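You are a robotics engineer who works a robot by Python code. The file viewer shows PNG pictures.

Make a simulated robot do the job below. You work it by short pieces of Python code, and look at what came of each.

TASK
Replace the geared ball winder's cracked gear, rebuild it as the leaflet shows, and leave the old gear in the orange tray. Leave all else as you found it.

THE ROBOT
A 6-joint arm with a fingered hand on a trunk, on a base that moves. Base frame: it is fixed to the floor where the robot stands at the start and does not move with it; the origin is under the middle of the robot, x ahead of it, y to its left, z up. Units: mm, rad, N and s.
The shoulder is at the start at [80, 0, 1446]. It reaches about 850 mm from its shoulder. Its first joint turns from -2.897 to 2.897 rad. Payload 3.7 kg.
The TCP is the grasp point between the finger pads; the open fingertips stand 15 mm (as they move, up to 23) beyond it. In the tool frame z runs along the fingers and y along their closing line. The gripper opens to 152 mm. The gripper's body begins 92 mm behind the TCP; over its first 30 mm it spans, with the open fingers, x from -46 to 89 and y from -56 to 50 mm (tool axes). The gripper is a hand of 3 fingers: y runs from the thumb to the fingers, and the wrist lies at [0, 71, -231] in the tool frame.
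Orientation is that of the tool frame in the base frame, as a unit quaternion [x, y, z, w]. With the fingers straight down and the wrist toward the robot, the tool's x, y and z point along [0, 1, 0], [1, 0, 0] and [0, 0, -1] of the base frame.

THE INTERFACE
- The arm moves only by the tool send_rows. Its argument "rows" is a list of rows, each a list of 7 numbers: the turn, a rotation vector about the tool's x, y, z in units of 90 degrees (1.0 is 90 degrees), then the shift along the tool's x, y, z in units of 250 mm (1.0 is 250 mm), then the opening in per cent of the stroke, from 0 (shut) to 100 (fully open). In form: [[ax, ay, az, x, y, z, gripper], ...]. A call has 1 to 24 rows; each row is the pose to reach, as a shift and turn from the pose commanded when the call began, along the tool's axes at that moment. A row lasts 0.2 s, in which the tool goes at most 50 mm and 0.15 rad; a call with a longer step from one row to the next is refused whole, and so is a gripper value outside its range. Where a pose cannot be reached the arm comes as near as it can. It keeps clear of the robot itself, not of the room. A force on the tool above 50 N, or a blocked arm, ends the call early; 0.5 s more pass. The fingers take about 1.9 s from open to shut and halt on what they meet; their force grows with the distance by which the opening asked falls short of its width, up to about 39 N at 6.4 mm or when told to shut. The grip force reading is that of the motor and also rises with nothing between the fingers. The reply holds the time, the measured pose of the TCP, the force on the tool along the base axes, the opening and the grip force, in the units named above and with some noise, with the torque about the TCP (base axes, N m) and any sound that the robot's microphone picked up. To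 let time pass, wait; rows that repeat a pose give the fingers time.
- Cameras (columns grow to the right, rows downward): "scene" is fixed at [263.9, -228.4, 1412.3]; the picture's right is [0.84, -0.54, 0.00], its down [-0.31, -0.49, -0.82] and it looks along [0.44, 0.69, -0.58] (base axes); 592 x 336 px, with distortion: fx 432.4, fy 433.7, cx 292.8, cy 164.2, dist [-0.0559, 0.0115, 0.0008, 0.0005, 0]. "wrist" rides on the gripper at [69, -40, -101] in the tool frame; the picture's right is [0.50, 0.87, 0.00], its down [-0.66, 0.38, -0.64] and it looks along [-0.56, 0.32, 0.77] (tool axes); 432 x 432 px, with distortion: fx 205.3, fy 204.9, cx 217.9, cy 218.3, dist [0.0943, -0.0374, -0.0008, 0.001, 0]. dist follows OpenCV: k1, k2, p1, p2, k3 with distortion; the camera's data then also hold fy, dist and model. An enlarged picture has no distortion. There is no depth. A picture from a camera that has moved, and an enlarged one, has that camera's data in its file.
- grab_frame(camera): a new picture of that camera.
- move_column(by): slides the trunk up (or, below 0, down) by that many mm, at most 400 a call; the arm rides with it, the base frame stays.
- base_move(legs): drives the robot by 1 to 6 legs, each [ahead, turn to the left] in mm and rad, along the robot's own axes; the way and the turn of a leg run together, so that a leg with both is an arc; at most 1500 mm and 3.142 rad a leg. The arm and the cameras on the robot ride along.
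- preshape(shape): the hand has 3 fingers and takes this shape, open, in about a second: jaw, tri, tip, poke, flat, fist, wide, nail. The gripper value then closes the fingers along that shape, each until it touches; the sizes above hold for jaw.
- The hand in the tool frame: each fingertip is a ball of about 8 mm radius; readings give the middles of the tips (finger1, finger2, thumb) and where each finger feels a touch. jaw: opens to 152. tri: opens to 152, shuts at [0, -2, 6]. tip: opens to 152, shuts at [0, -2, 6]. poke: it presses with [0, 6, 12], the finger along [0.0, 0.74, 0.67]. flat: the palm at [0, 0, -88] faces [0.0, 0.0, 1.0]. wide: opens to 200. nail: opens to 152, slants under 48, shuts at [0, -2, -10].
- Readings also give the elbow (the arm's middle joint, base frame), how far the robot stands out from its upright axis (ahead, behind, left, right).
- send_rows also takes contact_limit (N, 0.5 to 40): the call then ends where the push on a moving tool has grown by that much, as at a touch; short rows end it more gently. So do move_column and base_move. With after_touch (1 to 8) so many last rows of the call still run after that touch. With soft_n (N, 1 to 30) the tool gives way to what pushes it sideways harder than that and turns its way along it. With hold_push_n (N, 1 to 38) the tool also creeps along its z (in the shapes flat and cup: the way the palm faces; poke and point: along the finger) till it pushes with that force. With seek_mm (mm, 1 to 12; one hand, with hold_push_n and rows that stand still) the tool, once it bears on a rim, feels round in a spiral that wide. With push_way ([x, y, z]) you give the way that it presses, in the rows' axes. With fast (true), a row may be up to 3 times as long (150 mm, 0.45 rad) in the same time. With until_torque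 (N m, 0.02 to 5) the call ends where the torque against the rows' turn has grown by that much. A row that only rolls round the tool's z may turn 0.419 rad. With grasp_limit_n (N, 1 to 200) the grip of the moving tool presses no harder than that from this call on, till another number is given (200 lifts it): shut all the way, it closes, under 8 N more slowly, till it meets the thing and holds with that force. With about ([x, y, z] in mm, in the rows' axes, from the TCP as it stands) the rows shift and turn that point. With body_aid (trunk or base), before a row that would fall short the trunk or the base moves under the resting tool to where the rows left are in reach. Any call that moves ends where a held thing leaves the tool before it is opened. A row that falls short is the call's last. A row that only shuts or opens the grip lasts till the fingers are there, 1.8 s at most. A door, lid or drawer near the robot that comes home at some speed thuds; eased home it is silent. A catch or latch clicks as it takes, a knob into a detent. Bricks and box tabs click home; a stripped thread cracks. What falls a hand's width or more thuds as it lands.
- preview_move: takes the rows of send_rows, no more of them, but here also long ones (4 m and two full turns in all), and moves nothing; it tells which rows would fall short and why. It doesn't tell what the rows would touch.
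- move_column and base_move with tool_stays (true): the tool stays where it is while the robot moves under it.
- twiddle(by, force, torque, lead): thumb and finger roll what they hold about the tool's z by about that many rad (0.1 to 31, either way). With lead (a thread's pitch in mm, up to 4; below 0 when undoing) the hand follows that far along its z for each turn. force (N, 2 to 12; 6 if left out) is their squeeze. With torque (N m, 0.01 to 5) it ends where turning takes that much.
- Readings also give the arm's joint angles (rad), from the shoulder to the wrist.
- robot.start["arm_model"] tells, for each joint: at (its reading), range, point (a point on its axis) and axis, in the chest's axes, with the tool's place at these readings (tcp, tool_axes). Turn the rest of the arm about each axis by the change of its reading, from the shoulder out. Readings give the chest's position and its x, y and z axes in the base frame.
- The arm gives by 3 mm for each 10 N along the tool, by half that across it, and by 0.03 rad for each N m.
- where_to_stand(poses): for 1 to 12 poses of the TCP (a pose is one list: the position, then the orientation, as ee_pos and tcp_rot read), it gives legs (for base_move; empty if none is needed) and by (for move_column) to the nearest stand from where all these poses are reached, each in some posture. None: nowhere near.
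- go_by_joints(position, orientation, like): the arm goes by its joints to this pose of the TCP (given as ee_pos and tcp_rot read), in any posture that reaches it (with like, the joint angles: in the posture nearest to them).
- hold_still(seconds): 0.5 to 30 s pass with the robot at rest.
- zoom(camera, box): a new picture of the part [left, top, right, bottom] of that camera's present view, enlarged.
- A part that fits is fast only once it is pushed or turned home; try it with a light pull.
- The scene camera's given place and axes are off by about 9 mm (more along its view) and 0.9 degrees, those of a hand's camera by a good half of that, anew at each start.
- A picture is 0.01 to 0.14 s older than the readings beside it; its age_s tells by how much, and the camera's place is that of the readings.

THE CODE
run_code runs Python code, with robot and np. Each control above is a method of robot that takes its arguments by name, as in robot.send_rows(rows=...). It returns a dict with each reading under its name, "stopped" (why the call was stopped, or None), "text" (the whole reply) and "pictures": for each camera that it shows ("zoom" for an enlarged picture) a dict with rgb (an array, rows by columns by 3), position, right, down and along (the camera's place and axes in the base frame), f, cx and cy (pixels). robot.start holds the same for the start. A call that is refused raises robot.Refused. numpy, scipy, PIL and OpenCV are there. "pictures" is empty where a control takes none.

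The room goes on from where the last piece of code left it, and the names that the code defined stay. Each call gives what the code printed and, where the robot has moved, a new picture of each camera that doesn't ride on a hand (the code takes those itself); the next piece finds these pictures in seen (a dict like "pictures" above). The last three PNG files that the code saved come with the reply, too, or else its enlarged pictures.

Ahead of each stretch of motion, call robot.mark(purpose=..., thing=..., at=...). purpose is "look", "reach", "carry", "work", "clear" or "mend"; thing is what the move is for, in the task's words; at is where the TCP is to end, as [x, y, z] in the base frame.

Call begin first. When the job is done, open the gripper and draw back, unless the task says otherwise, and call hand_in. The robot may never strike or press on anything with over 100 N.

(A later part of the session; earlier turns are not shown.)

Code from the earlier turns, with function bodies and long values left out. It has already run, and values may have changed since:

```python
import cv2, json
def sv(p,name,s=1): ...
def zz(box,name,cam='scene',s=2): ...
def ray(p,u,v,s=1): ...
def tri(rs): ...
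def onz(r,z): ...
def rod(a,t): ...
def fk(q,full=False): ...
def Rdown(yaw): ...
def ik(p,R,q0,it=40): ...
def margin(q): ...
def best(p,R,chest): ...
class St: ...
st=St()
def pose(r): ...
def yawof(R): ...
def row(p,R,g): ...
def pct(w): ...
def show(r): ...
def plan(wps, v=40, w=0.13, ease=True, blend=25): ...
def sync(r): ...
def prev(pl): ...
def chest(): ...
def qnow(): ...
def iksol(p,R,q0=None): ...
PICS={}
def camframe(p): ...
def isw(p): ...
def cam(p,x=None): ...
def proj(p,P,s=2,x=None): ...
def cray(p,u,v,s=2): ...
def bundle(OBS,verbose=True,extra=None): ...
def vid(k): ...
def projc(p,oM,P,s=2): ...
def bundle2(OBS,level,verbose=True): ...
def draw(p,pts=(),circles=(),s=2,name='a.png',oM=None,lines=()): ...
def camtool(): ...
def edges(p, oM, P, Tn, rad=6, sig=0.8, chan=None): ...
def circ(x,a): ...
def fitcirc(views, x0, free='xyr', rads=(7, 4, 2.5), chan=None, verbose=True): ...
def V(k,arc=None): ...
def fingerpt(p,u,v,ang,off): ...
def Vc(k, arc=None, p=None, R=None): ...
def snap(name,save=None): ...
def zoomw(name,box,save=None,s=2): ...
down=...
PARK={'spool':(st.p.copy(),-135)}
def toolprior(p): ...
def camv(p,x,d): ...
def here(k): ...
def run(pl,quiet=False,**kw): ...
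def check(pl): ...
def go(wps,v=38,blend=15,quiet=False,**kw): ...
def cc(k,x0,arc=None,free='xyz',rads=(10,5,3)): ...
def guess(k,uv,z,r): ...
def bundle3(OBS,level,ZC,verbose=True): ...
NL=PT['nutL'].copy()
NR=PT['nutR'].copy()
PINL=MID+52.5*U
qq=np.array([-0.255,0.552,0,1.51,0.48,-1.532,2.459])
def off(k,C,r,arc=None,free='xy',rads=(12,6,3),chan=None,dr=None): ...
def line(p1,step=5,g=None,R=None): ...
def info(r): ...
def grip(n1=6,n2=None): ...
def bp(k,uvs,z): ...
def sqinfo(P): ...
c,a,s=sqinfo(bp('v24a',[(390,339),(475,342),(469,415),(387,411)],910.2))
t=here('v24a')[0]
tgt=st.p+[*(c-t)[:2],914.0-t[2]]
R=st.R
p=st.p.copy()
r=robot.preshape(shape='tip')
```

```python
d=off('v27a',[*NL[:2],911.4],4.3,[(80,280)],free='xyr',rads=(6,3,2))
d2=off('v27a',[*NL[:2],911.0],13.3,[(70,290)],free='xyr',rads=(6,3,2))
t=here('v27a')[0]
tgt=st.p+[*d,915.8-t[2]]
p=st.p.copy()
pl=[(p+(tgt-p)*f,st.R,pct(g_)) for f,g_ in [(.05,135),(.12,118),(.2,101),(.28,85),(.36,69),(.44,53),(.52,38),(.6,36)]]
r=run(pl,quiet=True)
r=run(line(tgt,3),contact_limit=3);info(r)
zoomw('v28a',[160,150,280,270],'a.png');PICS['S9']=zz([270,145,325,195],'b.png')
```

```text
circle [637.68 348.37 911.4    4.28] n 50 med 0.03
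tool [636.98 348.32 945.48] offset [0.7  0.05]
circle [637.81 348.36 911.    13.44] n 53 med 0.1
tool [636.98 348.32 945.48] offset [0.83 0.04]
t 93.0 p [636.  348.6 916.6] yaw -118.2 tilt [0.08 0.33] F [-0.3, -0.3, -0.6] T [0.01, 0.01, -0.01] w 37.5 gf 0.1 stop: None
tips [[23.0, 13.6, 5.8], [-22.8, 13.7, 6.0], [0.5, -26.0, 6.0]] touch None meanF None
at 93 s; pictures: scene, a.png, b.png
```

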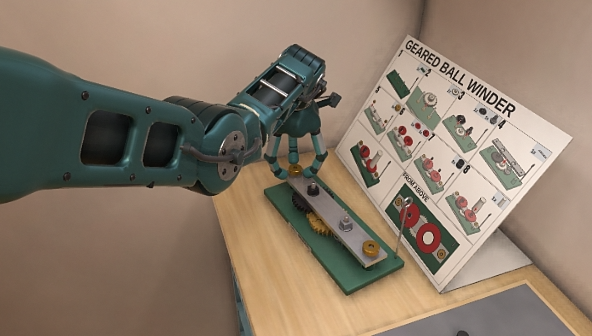

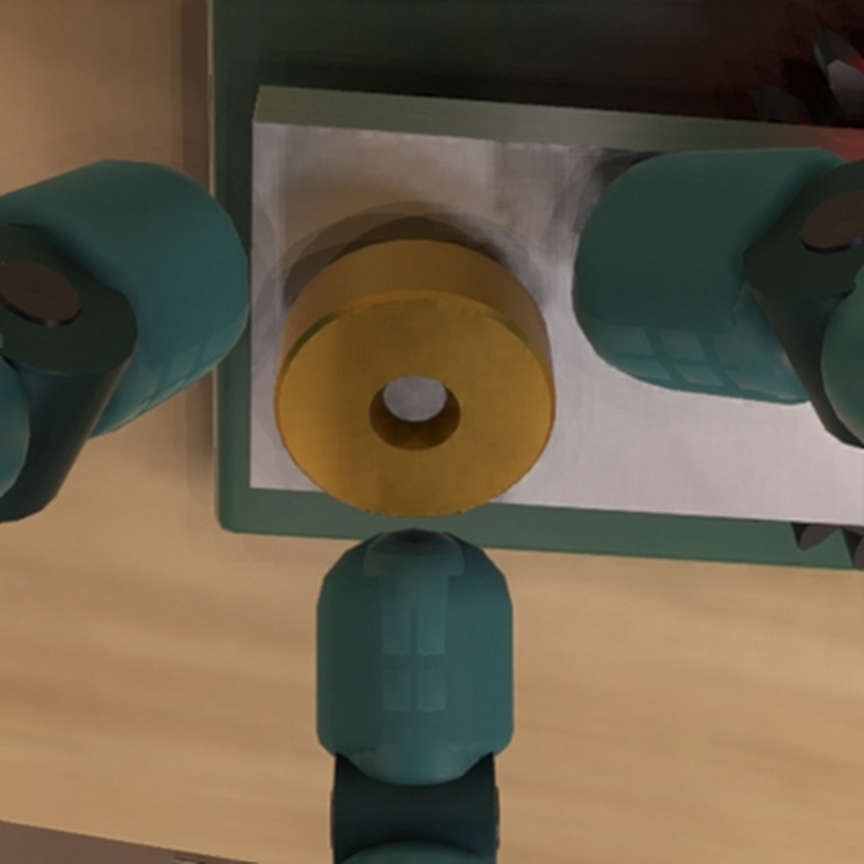

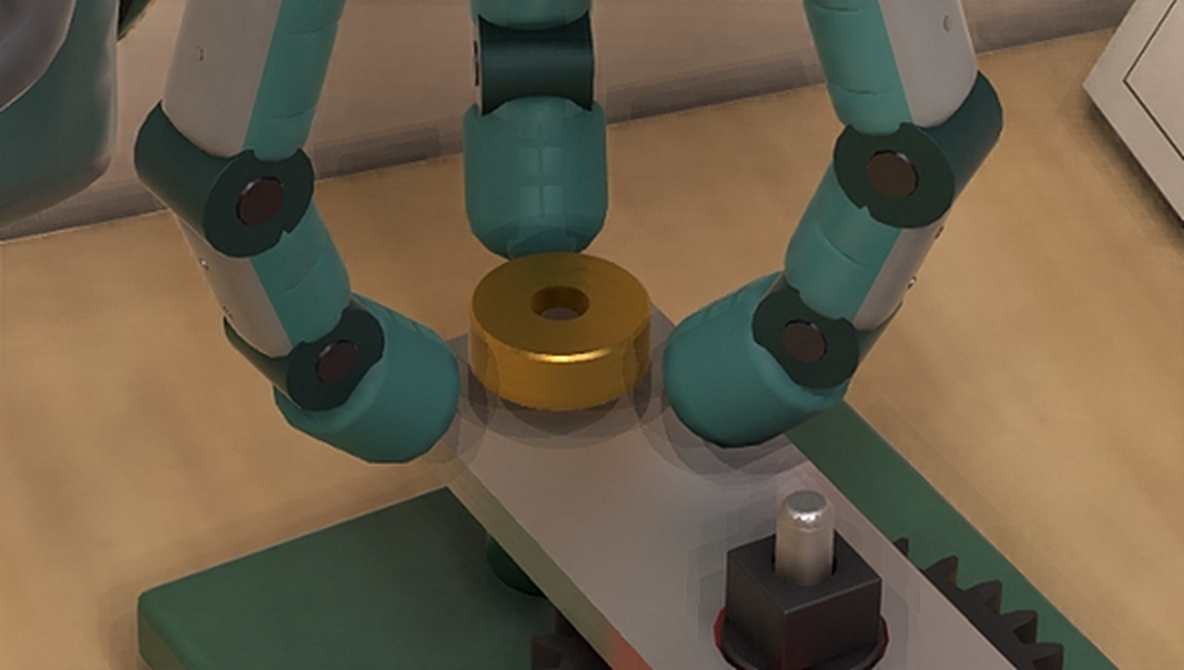

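```python
d=off('v28a',[*NL[:2],911.4],4.3,[(80,280)],free='xyr',rads=(6,3,2))
r=run(line(st.p+[0.4,0,-1.6],2),contact_limit=2.5);info(r)
robot.mark(purpose='work',thing='left thumb nut',at=[*NL[:2],916])
r=robot.twiddle(by=-3.14,force=8,lead=-1.25);st.last=r;print(r['text'])
zoomw('v29a',[160,150,280,270],'a.png');PICS['S10']=zz([270,145,325,195],'b.png')
```

```text
circle [636.08 348.53 911.4    4.32] n 50 med 0.04
tool [635.82 348.38 916.58] offset [0.26 0.15]
t 93.5 p [637.1 348.1 915. ] yaw -118.2 tilt [-0.06  0.25] F [-0.1, 0.1, 0.5] T [0.0, 0.01, 0.01] w 37.5 gf 0.1 stop: None
tips [[23.0, 13.6, 5.8], [-22.8, 13.7, 6.0], [0.5, -26.0, 6.0]] touch None meanF None 
time: 97.0
ee_pos: [636.7, 348.5, 913.8]
tcp_rot: [0.97, -0.243, 0.001, -0.002]
wrist_force: [0.0, -1.2, 0.1]
mean force: [-0.05, -0.53, -0.05]
ft_torque: [0.01, 0.04, 0.04]
grip_width: 24.8
gripper_force: 8.3
shape: tip
fingertips: [[17.8, 10.4, 7.0], [-15.6, 9.3, 4.8], [0.6, -18.4, 4.9]]
touch: [[12.7, 8.1, 6.1], [-12.2, 5.8, 5.6], [1.4, -13.3, 4.7]]
joint angles: [-0.56, 0.817, 0.0, 0.794, 0.387, -1.011, 2.517]
elbow: [380.6, 143.6, 1171.0]
trunk travel left (down, up): [-739.0, 101.0]
robot x, y, heading: [67.6, 0.5, 0.001]
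stands out: [677.0, 268.0, 410.0, 304.0]
chest position: [70.3, -1.1, 1378.5]
chest axes: [[1.0, 0.0001, -0.0002], [-0.0001, 1.0, -0.0001], [0.0002, 0.0001, 1.0]]
fingers rolled: 0.0
strokes: 0
stopped: the wrist has no room to roll
at 97 s; pictures: scene, a.png, b.png
```

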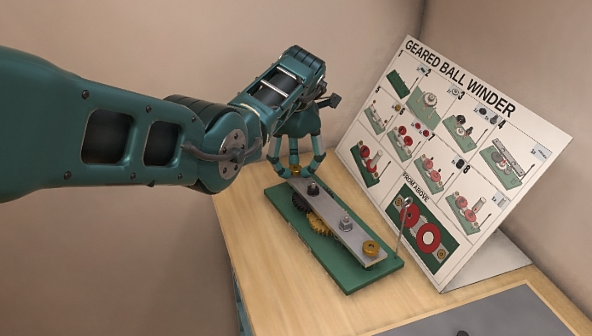

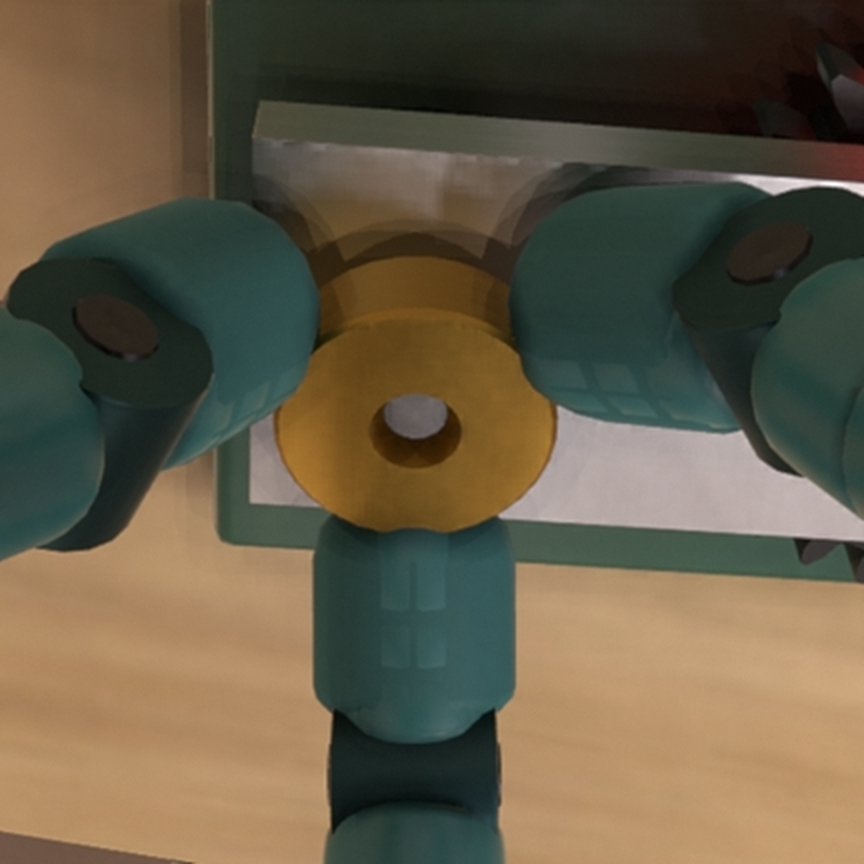

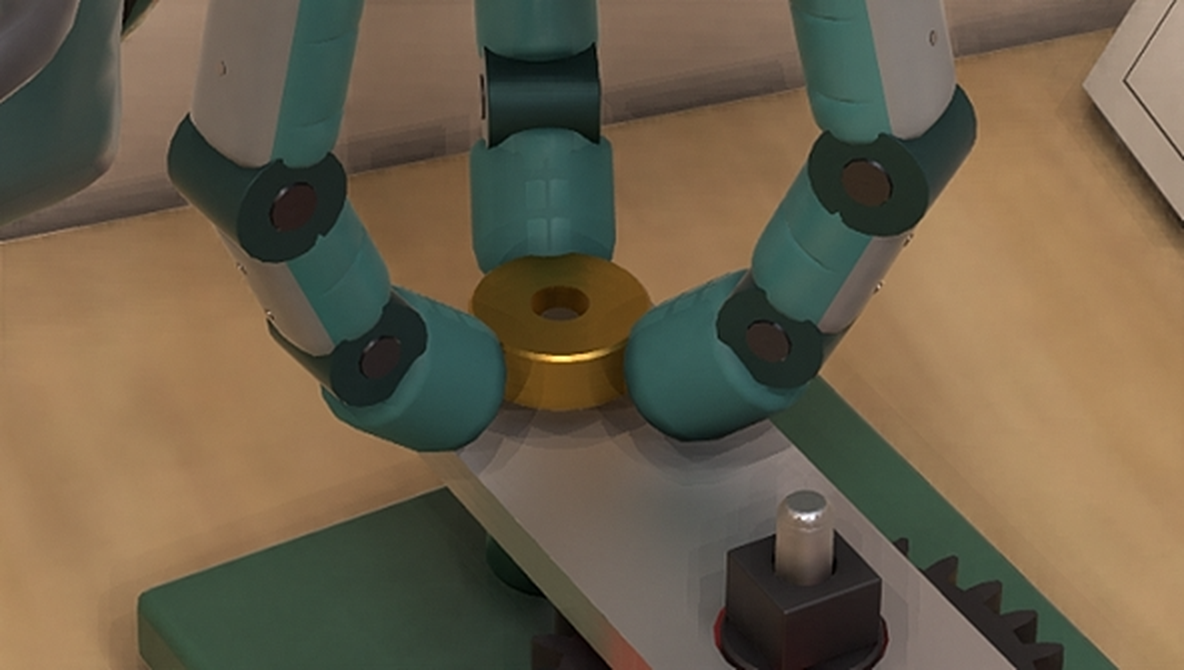

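```python
zz([360,92,410,140],'a.png');zz([380,62,420,105],'b.png');zz([478,135,545,190],'c.png');
```

```text
at 97 s; pictures: a.png, b.png, c.png
```

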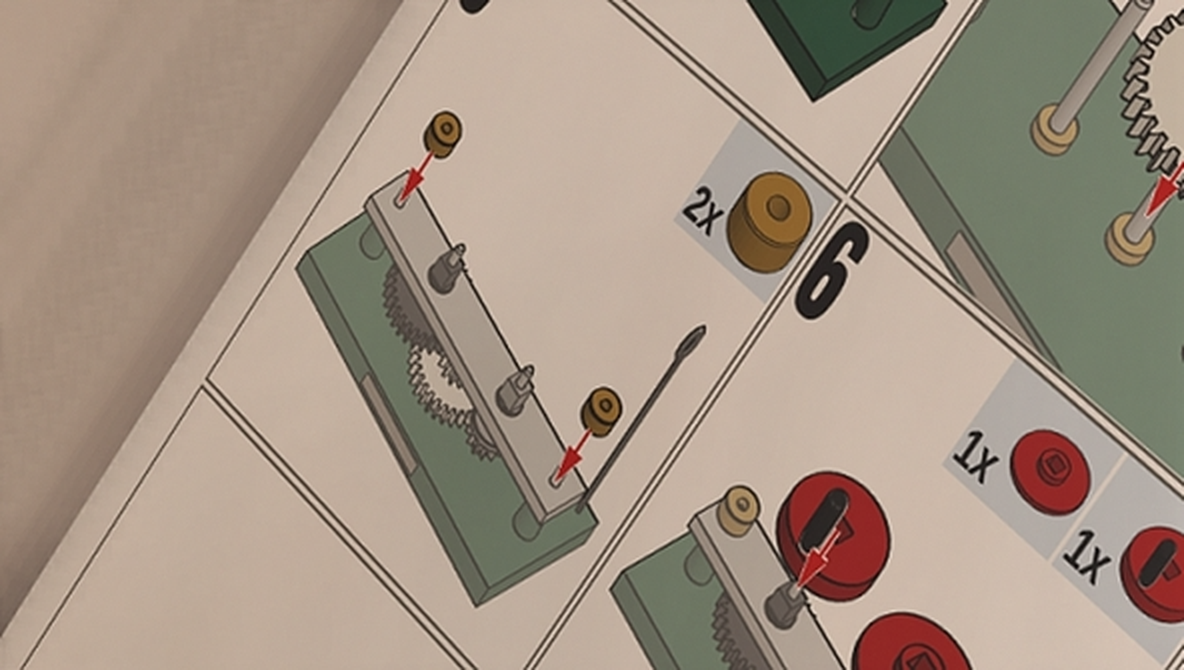

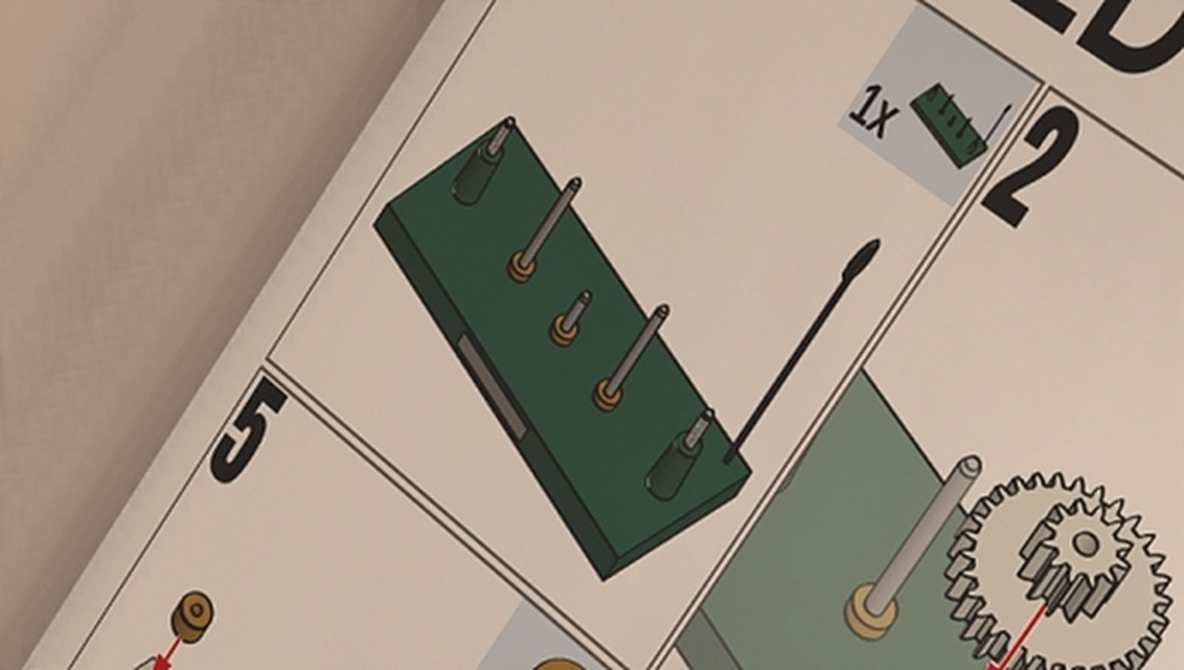

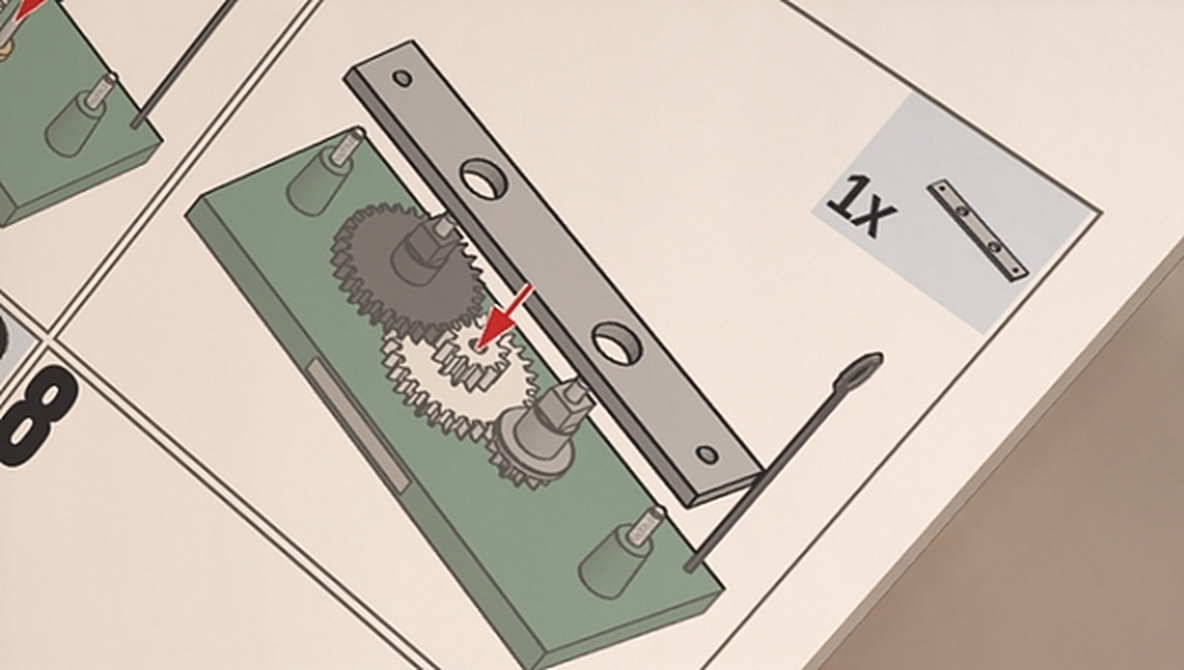

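```python
st.g=0
p=st.p.copy();R=st.R
r=run([(p+[0,0,dz],R,0) for dz in (1,2,3,4,5)],contact_limit=7,grasp_limit_n=16);info(r);print(r['text'])
zoomw('v30a',[160,150,280,270],'a.png');PICS['S11']=zz([270,145,325,195],'b.png')
def yawrange(p,ch,y0=-115,q0=qq):
    q,ok=ik(np.array(p)-ch,Rdown(y0),q0)
    if not ok: return None
    out=[]
    for sg in(-1,1):
        y=y0;qq_=q
        while abs(y-y0)<200:
            q2,ok=ik(np.array(p)-ch,Rdown(y+sg*3),qq_,12)
            if not ok or margin(q2)<0.03 or q2[3]<0.25: break
            y+=sg*3;qq_=q2
        out.append(y)
    return out
for h in (1420,1400,1378,1360,1340,1320,1300,1270):
    print(h,yawrange([*NL[:2],915],np.array([70,0,h])),yawrange([*NR[:2],915],np.array([70,0,h])))
```

```text
t 98.6 p [636.9 348.6 913.9] yaw -118.1 tilt [0.17 0.19] F [-1.4, -0.9, -0.5] T [0.0, 0.04, 0.03] w 24.2 gf 15.9 stop: stopped in row 5: the force on the tool changed by as much as was asked; the commanded pose now lies on the row's line, as far along as the tool got
tips [[17.1, 9.6, 5.5], [-15.6, 9.3, 4.8], [0.1, -17.7, 5.1]] touch [[12.0, 8.2, 5.2], [-11.8, 5.4, 5.1], [1.7, -12.5, 5.3]] meanF None 
time: 98.6
ee_pos: [636.9, 348.6, 913.9]
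tcp_rot: [0.97, -0.243, 0.001, -0.002]
wrist_force: [-1.4, -0.9, -0.5]
ft_torque: [0.0, 0.04, 0.03]
grip_width: 24.2
gripper_force: 15.9
shape: tip
fingertips: [[17.1, 9.6, 5.5], [-15.6, 9.3, 4.8], [0.1, -17.7, 5.1]]
touch: [[12.0, 8.2, 5.2], [-11.8, 5.4, 5.1], [1.7, -12.5, 5.3]]
joint angles: [-0.56, 0.815, 0.0, 0.798, 0.387, -1.014, 2.517]
elbow: [380.6, 143.6, 1171.0]
joints allow a turn about the tool's z of: [0.349, -0.524]
trunk travel left (down, up): [-739.0, 101.0]
robot x, y, heading: [67.6, 0.5, 0.001]
stands out: [678.0, 268.0, 410.0, 304.0]
chest position: [70.6, 1.0, 1377.6]
chest axes: [[1.0, 0.0001, -0.0005], [-0.0001, 1.0, -0.0005], [0.0005, 0.0005, 1.0]]
stopped in row 5: the force on the tool changed by as much as was asked; the commanded pose now lies on the row's line, as far along as the tool got
1420 [-136, -112] [-157, -31]
1400 [-136, -100] [-157, -46]
1378 [-136, -91] [-157, -58]
1360 [-136, -85] [-157, -67]
1340 [-136, -79] [-157, -73]
1320 [-136, -73] [-157, -79]
1300 [-133, -67] [-154, -82]
1270 [-133, -64] [-154, -91]
at 99 s; pictures: scene, a.png, b.png
```

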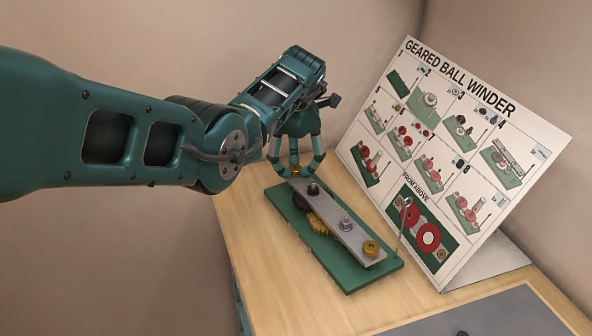

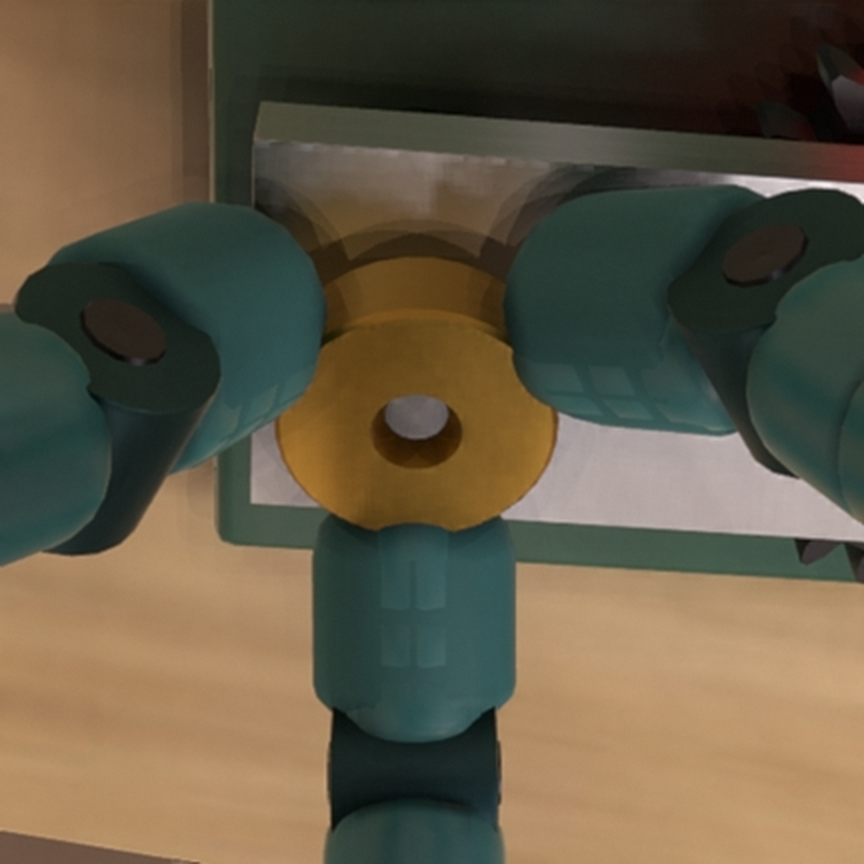

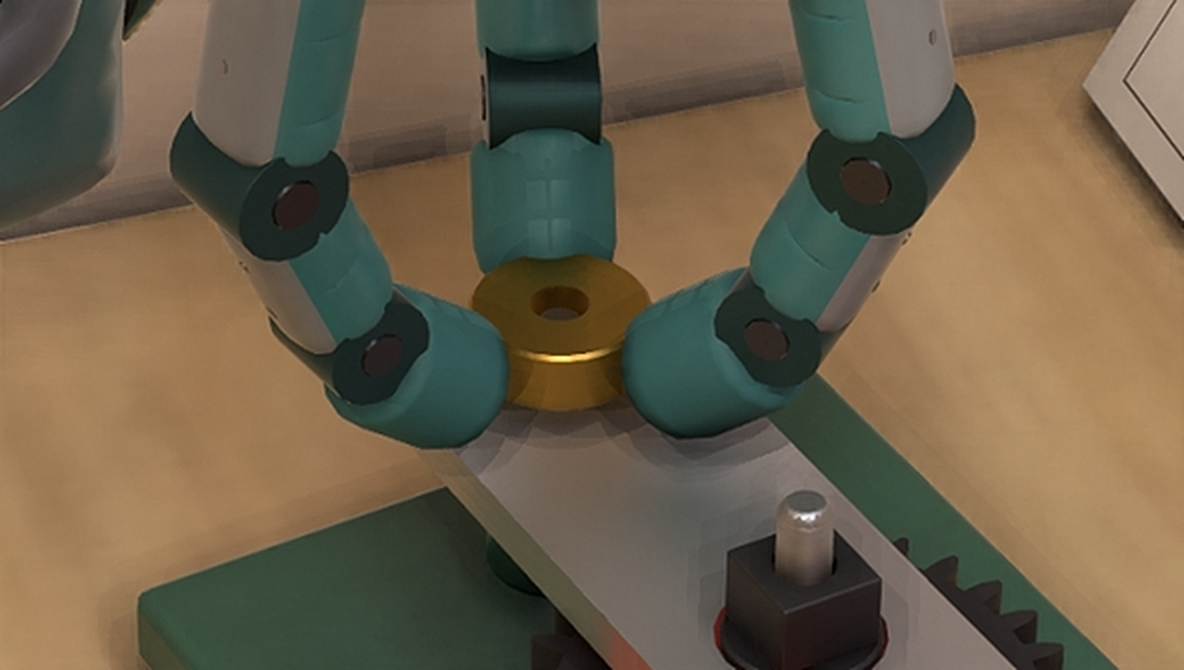

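```python
p=st.p.copy();print(p)
r=run([(p,Rdown(y),0) for y in(-115,-112,-112,-112)],grasp_limit_n=22);info(r)
zoomw('v31a',[160,150,280,270],'a.png')
r=run([(p,Rdown(y),0) for y in(-106,-100,-95,-95,-95)]);info(r)
zoomw('v32a',[160,150,280,270],'b.png');PICS['S12']=zz([270,145,325,195],'c.png')
```

```text
[637.75 348.53 913.9 ]
t 100.0 p [636.8 348.6 914.1] yaw -112.1 tilt [0.02 0.11] F [-0.6, -0.8, -2.3] T [0.01, -0.03, -0.01] w 23.9 gf 22.1 stop: None
tips [[15.5, 8.1, 5.4], [-15.6, 9.3, 4.8], [0.1, -17.7, 5.1]] touch [[11.4, 7.5, 4.7], [-12.3, 5.8, 5.1], [0.5, -12.8, 5.5]] meanF [-0.73, -0.66, -0.47] 
t 101.1 p [636.8 348.5 914.3] yaw -94.9 tilt [0.   0.11] F [-1.0, -1.1, -3.6] T [0.02, 0.0, -0.01] w 23.8 gf 22.1 stop: None
tips [[15.5, 8.1, 5.4], [-15.6, 9.3, 4.8], [0.1, -17.7, 5.1]] touch [[11.3, 6.8, 5.5], [-11.7, 6.0, 5.1], [1.6, -12.9, 5.0]] meanF [-1.55, -1.04, -2.92]
at 101 s; pictures: scene, a.png, b.png, c.png
```

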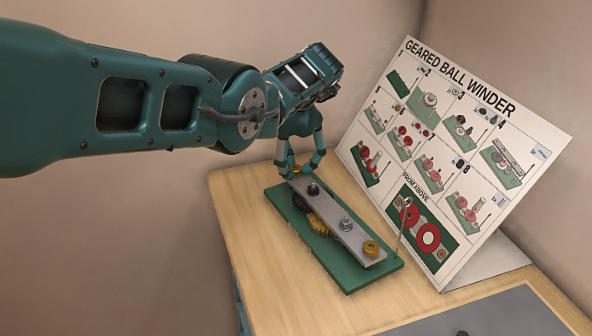

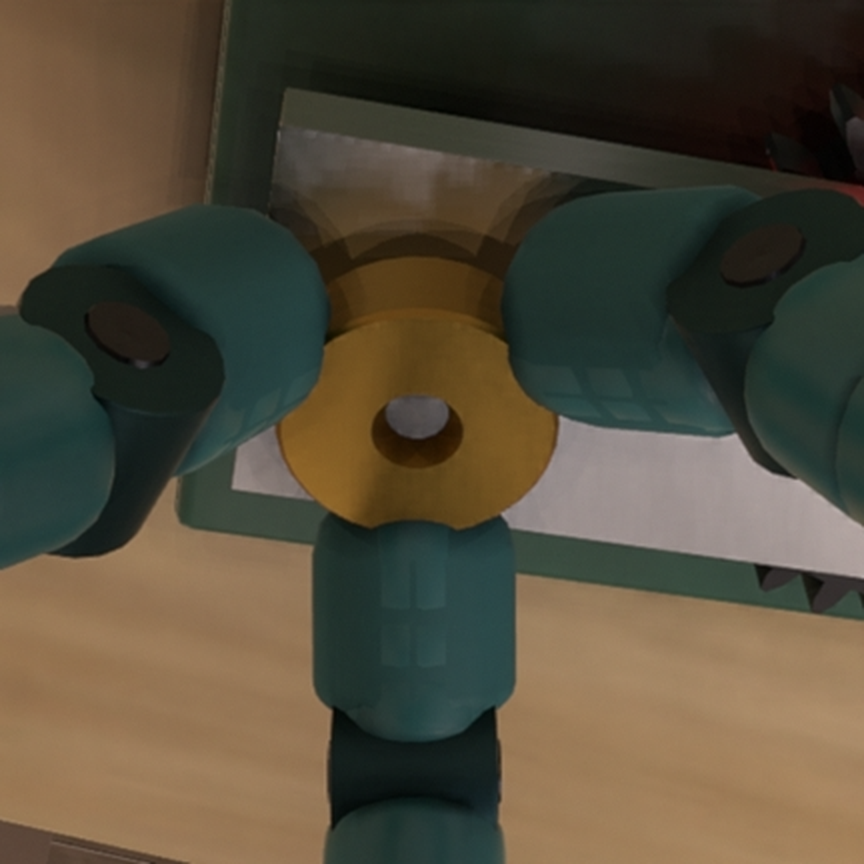

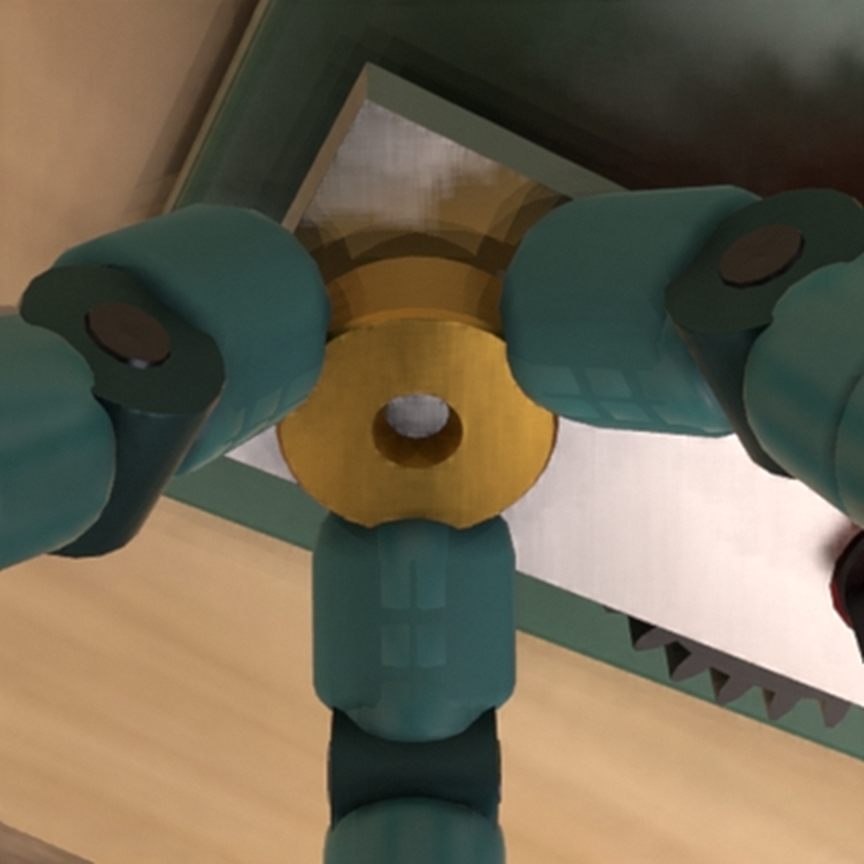

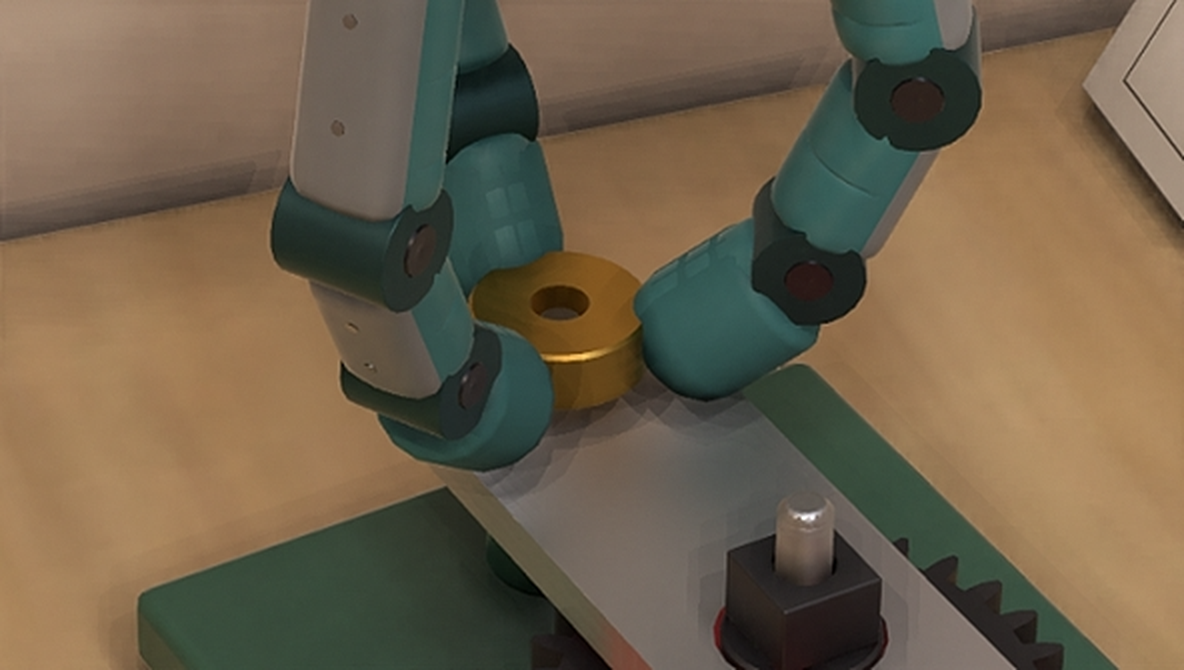

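```python
def shift(a,b,box):
    x0,y0,x1,y1=box
    A=cv2.cvtColor(a['rgb'],cv2.COLOR_RGB2GRAY).astype(np.float32);B=cv2.cvtColor(b['rgb'],cv2.COLOR_RGB2GRAY).astype(np.float32)
    M=np.array([[1,0,x0],[0,1,y0]],np.float32)
    cc_,M=cv2.findTransformECC(A[y0:y1,x0:x1].copy(),B,M,cv2.MOTION_TRANSLATION,(3,100,1e-6),None,1)
    return M[:,2]-[x0,y0],cc_
for k in('S10','S11','S12'):
    print(k,shift(PICS['S9'],PICS[k],(260,138,300,165)),shift(PICS['S9'],PICS[k],(385,240,420,275)))
    x=fitcirc([V(k,[(-30,150)])],[*NL,4.3],'xyz'[:0]+'z',rads=(4,2))
print(proj(PICS['S9'],NL+[0,0,1],1)-proj(PICS['S9'],NL,1))
```

```text
S10 (array([-0.02,  0.03]), 0.9944059668384968) (array([0.01, 0.03]), 0.9862463863189564)
circle [636.64 348.48 911.2    4.3 ] n 45 med 0.12
S11 (array([-0.01,  0.02]), 0.9930612745108782) (array([0.  , 0.04]), 0.9837300885009256)
circle [636.64 348.48 911.19   4.3 ] n 45 med 0.11
S12 (array([-0.03, -0.08]), 0.9589079010722134) (array([0.  , 0.05]), 0.9286930547736236)
circle [636.64 348.48 911.31   4.3 ] n 45 med 0.07
[ 0.02 -2.75]
at 101 s; pictures: none, as the robot has not moved
```

```python
r=run([(st.p,st.R,pct(35))],quiet=True)
r=robot.move_column(by=-68,tool_stays=True);st.last=r;show(r);print(r['text'])
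zoomw('v33a',[160,150,280,270],'a.png')
d=off('v33a',[*NL[:2],911.5],4.3,[(80,280)],free='xyr',rads=(12,5,2))
```

```text
t 105.0 p [636.6 348.  917. ] yaw -95.0 tilt [0.01 0.11] F [-0.6, 0.3, -0.5] T [0.01, -0.02, -0.02] w 33.2 gf 0.0 stop: None
time: 105.0
ee_pos: [636.6, 348.0, 917.0]
tcp_rot: [0.999, -0.044, 0.0, -0.001]
wrist_force: [-0.6, 0.3, -0.5]
ft_torque: [0.01, -0.02, -0.02]
grip_width: 33.2
gripper_force: 0.0
shape: tip
fingertips: [[22.5, 12.9, 6.7], [-22.3, 13.5, 5.6], [0.0, -25.1, 5.9]]
joint angles: [-0.524, 0.916, 0.0, 0.848, 0.571, -1.351, 2.175]
elbow: [405.6, 147.4, 1132.5]
trunk travel left (down, up): [-671.0, 169.0]
robot x, y, heading: [67.6, 0.5, 0.001]
stands out: [666.0, 268.0, 418.0, 304.0]
chest position: [70.7, -0.4, 1311.0]
chest axes: [[1.0, 0.0001, 0.0], [-0.0001, 1.0, -0.0001], [0.0, 0.0001, 1.0]]
circle [636.29 347.68 911.5    4.33] n 50 med 0.07
tool [636.99 348.47 916.43] offset [-0.7 -0.8]
at 105 s; pictures: scene, a.png
```

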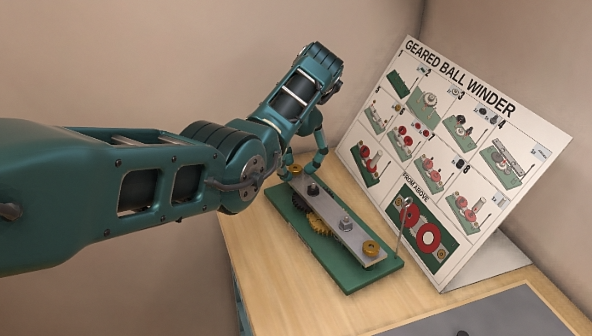

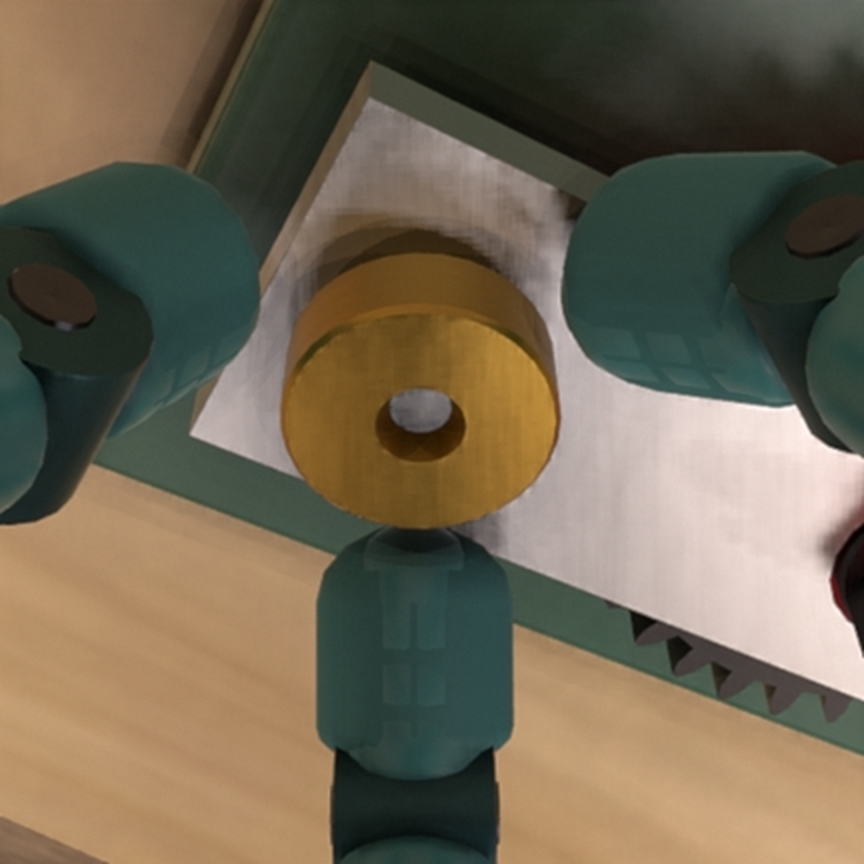

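```python
st.p=np.array([636.9,348.4,916.3]);st.R=Rdown(-95)
def strokes(p,ya,yb,n,dz=0,op=33,last_open=True,first_back=True):
    # each stroke: swing open to ya, shut, turn to yb, open
    pl=[];p=np.array(p,float);y=yawof(st.R)
    for i in range(n):
        if abs(y-ya)>0.5:
            m=int(np.ceil(abs(ya-y)/23))
            pl+=[(p.copy(),Rdown(a),pct(op)) for a in np.linspace(y,ya,m+1)[1:]]
        pl.append((p.copy(),Rdown(ya),0))
        m=int(np.ceil(abs(yb-ya)/23))
        for a in np.linspace(ya,yb,m+1)[1:]:
            p[2]+=dz/m; pl.append((p.copy(),Rdown(a),0))
        if last_open or i<n-1: pl.append((p.copy(),Rdown(yb),pct(op)))
        y=yb
    return pl
pn=np.array([636.6,348.1,914.6])
pl=[(pn,Rdown(-102),pct(33))];_R=st.R;st.R=Rdown(-102);pl+=strokes(pn,-130,-72,2,dz=0.2,last_open=False);st.R=_R
print(len(pl));prev(pl)
robot.mark(purpose='work',thing='left thumb nut',at=[*NL[:2],915])
r=run(pl+[pl[-1]],grasp_limit_n=10);info(r);print(r['text'])
zoomw('v34a',[160,150,280,270],'a.png');PICS['S13']=zz([270,145,325,195],'b.png')
x=fitcirc([V('S13',[(-30,150)])],[*NL,4.3],'z',rads=(4,2))
```

```text
15
every row is in reach
fingertips at the last pose, as now bent (base frame): [[662.0, 343.0, 909.0], [620.0, 329.0, 909.0], [630.0, 372.0, 909.0]]
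t 111.2 p [637.2 349.1 913.7] yaw -71.9 tilt [0.23 0.04] F [-0.8, 0.1, 1.0] T [-0.01, -0.04, -0.05] w 22.3 gf 10.2 stop: None
tips [[15.6, 10.1, 5.9], [-16.6, 8.7, 6.1], [-0.3, -17.7, 5.2]] touch [[12.0, 7.3, 6.8], [-11.3, 5.9, 5.8], [-0.3, -12.9, 5.2]] meanF None 
time: 111.2
ee_pos: [637.2, 349.1, 913.7]
tcp_rot: [0.988, 0.157, 0.002, 0.0]
wrist_force: [-0.8, 0.1, 1.0]
ft_torque: [-0.01, -0.04, -0.05]
grip_width: 22.3
gripper_force: 10.2
shape: tip
fingertips: [[15.6, 10.1, 5.9], [-16.6, 8.7, 6.1], [-0.3, -17.7, 5.2]]
touch: [[12.0, 7.3, 6.8], [-11.3, 5.9, 5.8], [-0.3, -12.9, 5.2]]
joint angles: [-0.504, 1.101, 0.0, 0.436, 0.693, -1.424, 1.691]
elbow: [430.5, 154.4, 1189.0]
joints allow a turn about the tool's z of: [1.047, 0.0]
trunk travel left (down, up): [-671.0, 169.0]
robot x, y, heading: [67.6, 0.5, 0.001]
stands out: [646.0, 268.0, 432.0, 304.0]
chest position: [70.6, -0.5, 1311.1]
chest axes: [[1.0, 0.0001, 0.0], [-0.0001, 1.0, 0.0001], [0.0, -0.0001, 1.0]]
circle [636.64 348.48 911.7    4.3 ] n 19 med 0.2
at 111 s; pictures: scene, a.png, b.png
```

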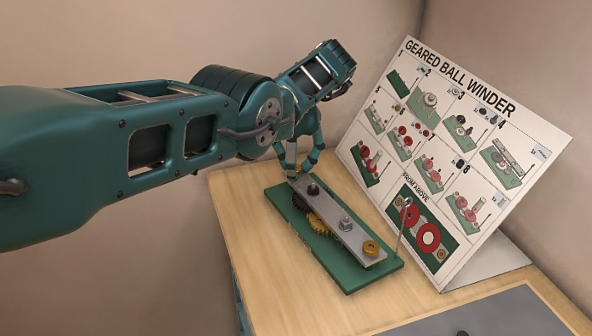

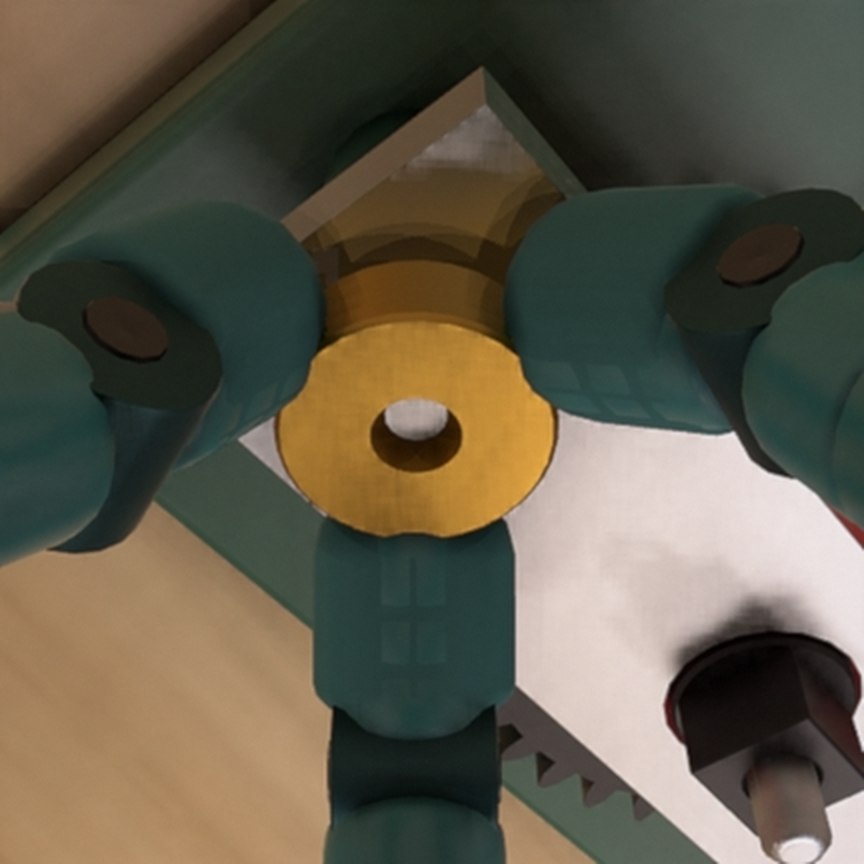

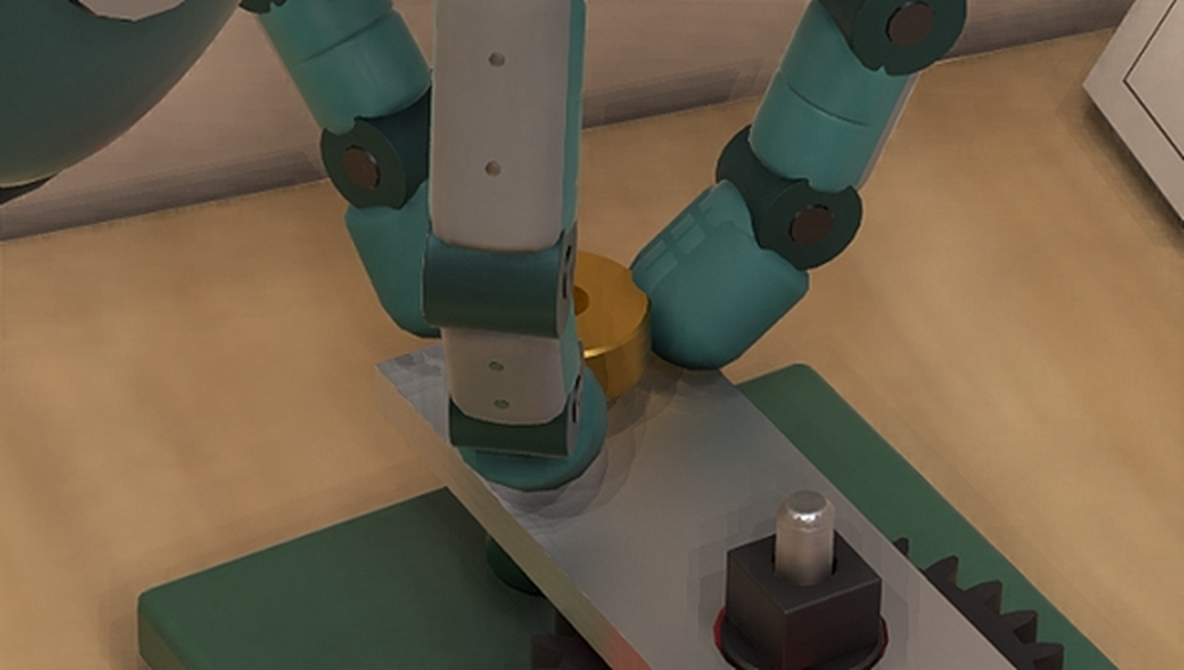

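```python
def undo_set(p,ya,yb,n=3,dz=0.2,pull=2.0,op=33):
    pl=[];p=np.array(p,float);y=yawof(st.R);m=3
    for i in range(n):
        if i>0 or st.g==0: pl.append((st.p.copy() if i==0 else p.copy(),Rdown(y),pct(op)))
        if abs(y-ya)>0.5: pl+=[(p.copy(),Rdown(a),pct(op)) for a in np.linspace(y,ya,m+1)[1:]]
        pl.append((p.copy(),Rdown(ya),0))
        for j,a in enumerate(np.linspace(ya,yb,m+1)[1:]):
            p[2]+=dz/m; pl.append((p+[0,0,pull*(j+1)/m*(i==n-1)],Rdown(a),0))
        y=yb
    return pl,p
pn=np.array([636.4,348.1,915.6]);NS={'L':2.4}
for k in range(2):
    pl,pn=undo_set(pn,-130,-73)
    r=run(pl,grasp_limit_n=10);NS['L']+=3
    zoomw('n%d'%k,[180,180,255,255],'ab'[k]+'.png')
    if r['stopped'] or r['wrist_force'][2]>-1.5: break
zz([270,145,325,195],'c.png');
```

```text
t 122.1 p [637.5 349.3 916.7] yaw -72.6 tilt [-0.17  0.32] F [-0.4, 0.2, -3.2] T [-0.01, -0.03, 0.0] w 23.0 gf 9.6 stop: None
Traceback (most recent call last):
  File "code61", line 15, in <module>
    r=run(pl,grasp_limit_n=10);NS['L']+=3
  File "code34", line 4, in run
    r=_run2(pl,quiet,**kw)
  File "code31", line 6, in run
    r=robot.send_rows(rows=[row(*c) for c in ch],**kw); st.last=r
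Refused: row 2 steps farther than a row can; nothing moved
at 122 s; pictures: scene, a.png
```

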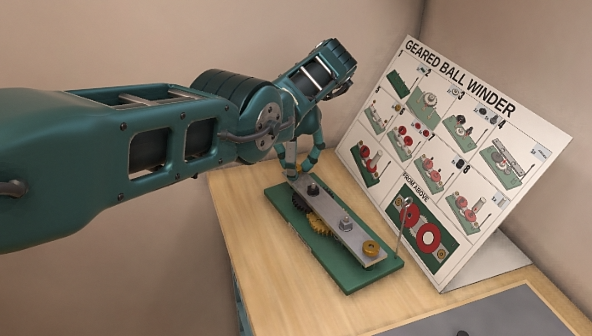

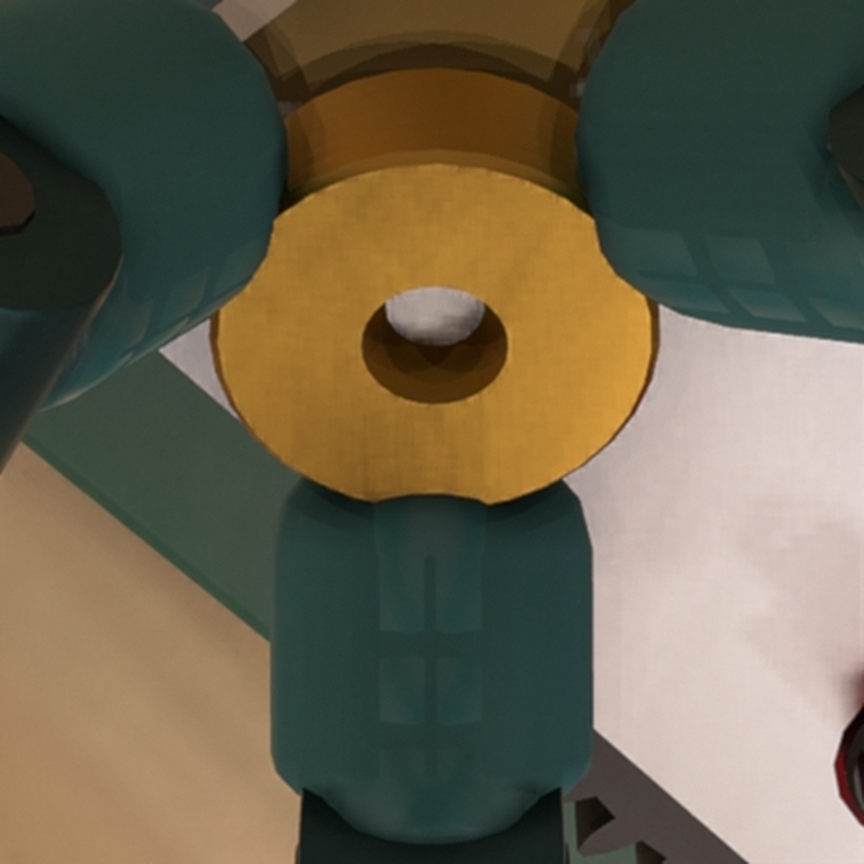

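```python
def intool(k,x0,free,arc=None,rads=(14,6,3),chan=None):
    # circle fit in a frame with the tool's x, -y, -z (z up); the camera lies toward +30 degrees
    o,M=camtool();F=np.diag([1,-1,-1.]);return fitcirc([(PICS[k],(F@o,F@M),arc)],x0,free,rads=rads,verbose=False,chan=chan)
def nutz(k):
    p=PICS[k];im=p['rgb'].astype(float)
    x=intool(k,[0,0,-3.5,4.3],'z',[(130,290)],rads=(14,7,3))
    return intool(k,x,'xy',[(120,300)],rads=(4,2))
print(nutz('n0'),nutz('v34a'),nutz('v31a'))
def undo_set(p,ya,yb,n=3,dz=0.2,pull=2.0,op=33):
    pl=[];p=np.array(p,float);y=yawof(st.R);m=3;q=st.p.copy()
    for i in range(n):
        if i>0 or st.g==0: pl.append((q.copy(),Rdown(y),pct(op)))
        if abs(y-ya)>0.5:
            dq=p-q;dq*=min(1,2.1/max(np.linalg.norm(dq),1e-6))
            pl+=[(q+dq*(j+1)/m,Rdown(a),pct(op)) for j,a in enumerate(np.linspace(y,ya,m+1)[1:])]; q=q+dq
        pl.append((q.copy(),Rdown(ya),0))
        up=dz+pull*(i==n-1)*0.95
        pl+=[(q+[0,0,up*(j+1)/m],Rdown(a),0) for j,a in enumerate(np.linspace(ya,yb,m+1)[1:])]
        q=q+[0,0,up];p[2]+=dz;y=yb
    return pl,p
pn=np.array([636.4,348.1,915.6])
for k in range(2):
    pl,pn=undo_set(pn,-130,-73)
    r=run(pl,grasp_limit_n=10);NS['L']+=3
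    zoomw('n%d'%k,[180,180,255,255],'ab'[k]+'.png');x=nutz('n%d'%k);print(x,'top',here('n%d'%k)[0][2]+x[2])
    if r['stopped'] or r['wrist_force'][2]>-1.5: break
zz([270,145,325,195],'c.png');
```

```text
[ 0.01 -0.03 -2.75  4.3 ] [ 0.02 -0.03 -2.06  4.3 ] [-0.33  0.31 -7.53  4.3 ]
t 132.8 p [637.4 349.1 916.3] yaw -72.8 tilt [-0.13  0.1 ] F [0.1, -1.7, -2.3] T [-0.03, -0.01, -0.01] w 23.5 gf 10.1 stop: None
[-0.03  0.04 -2.12  4.3 ] top 913.7713833167581
t 144.0 p [636.8 349.  916.4] yaw -72.8 tilt [-0.13  0.1 ] F [-0.9, 0.2, -2.0] T [-0.03, 0.0, -0.03] w 22.2 gf 10.0 stop: None
[ 0.2  -0.5  -2.39  4.3 ] top 914.0686224132415
at 144 s; pictures: scene, a.png, b.png, c.png
```

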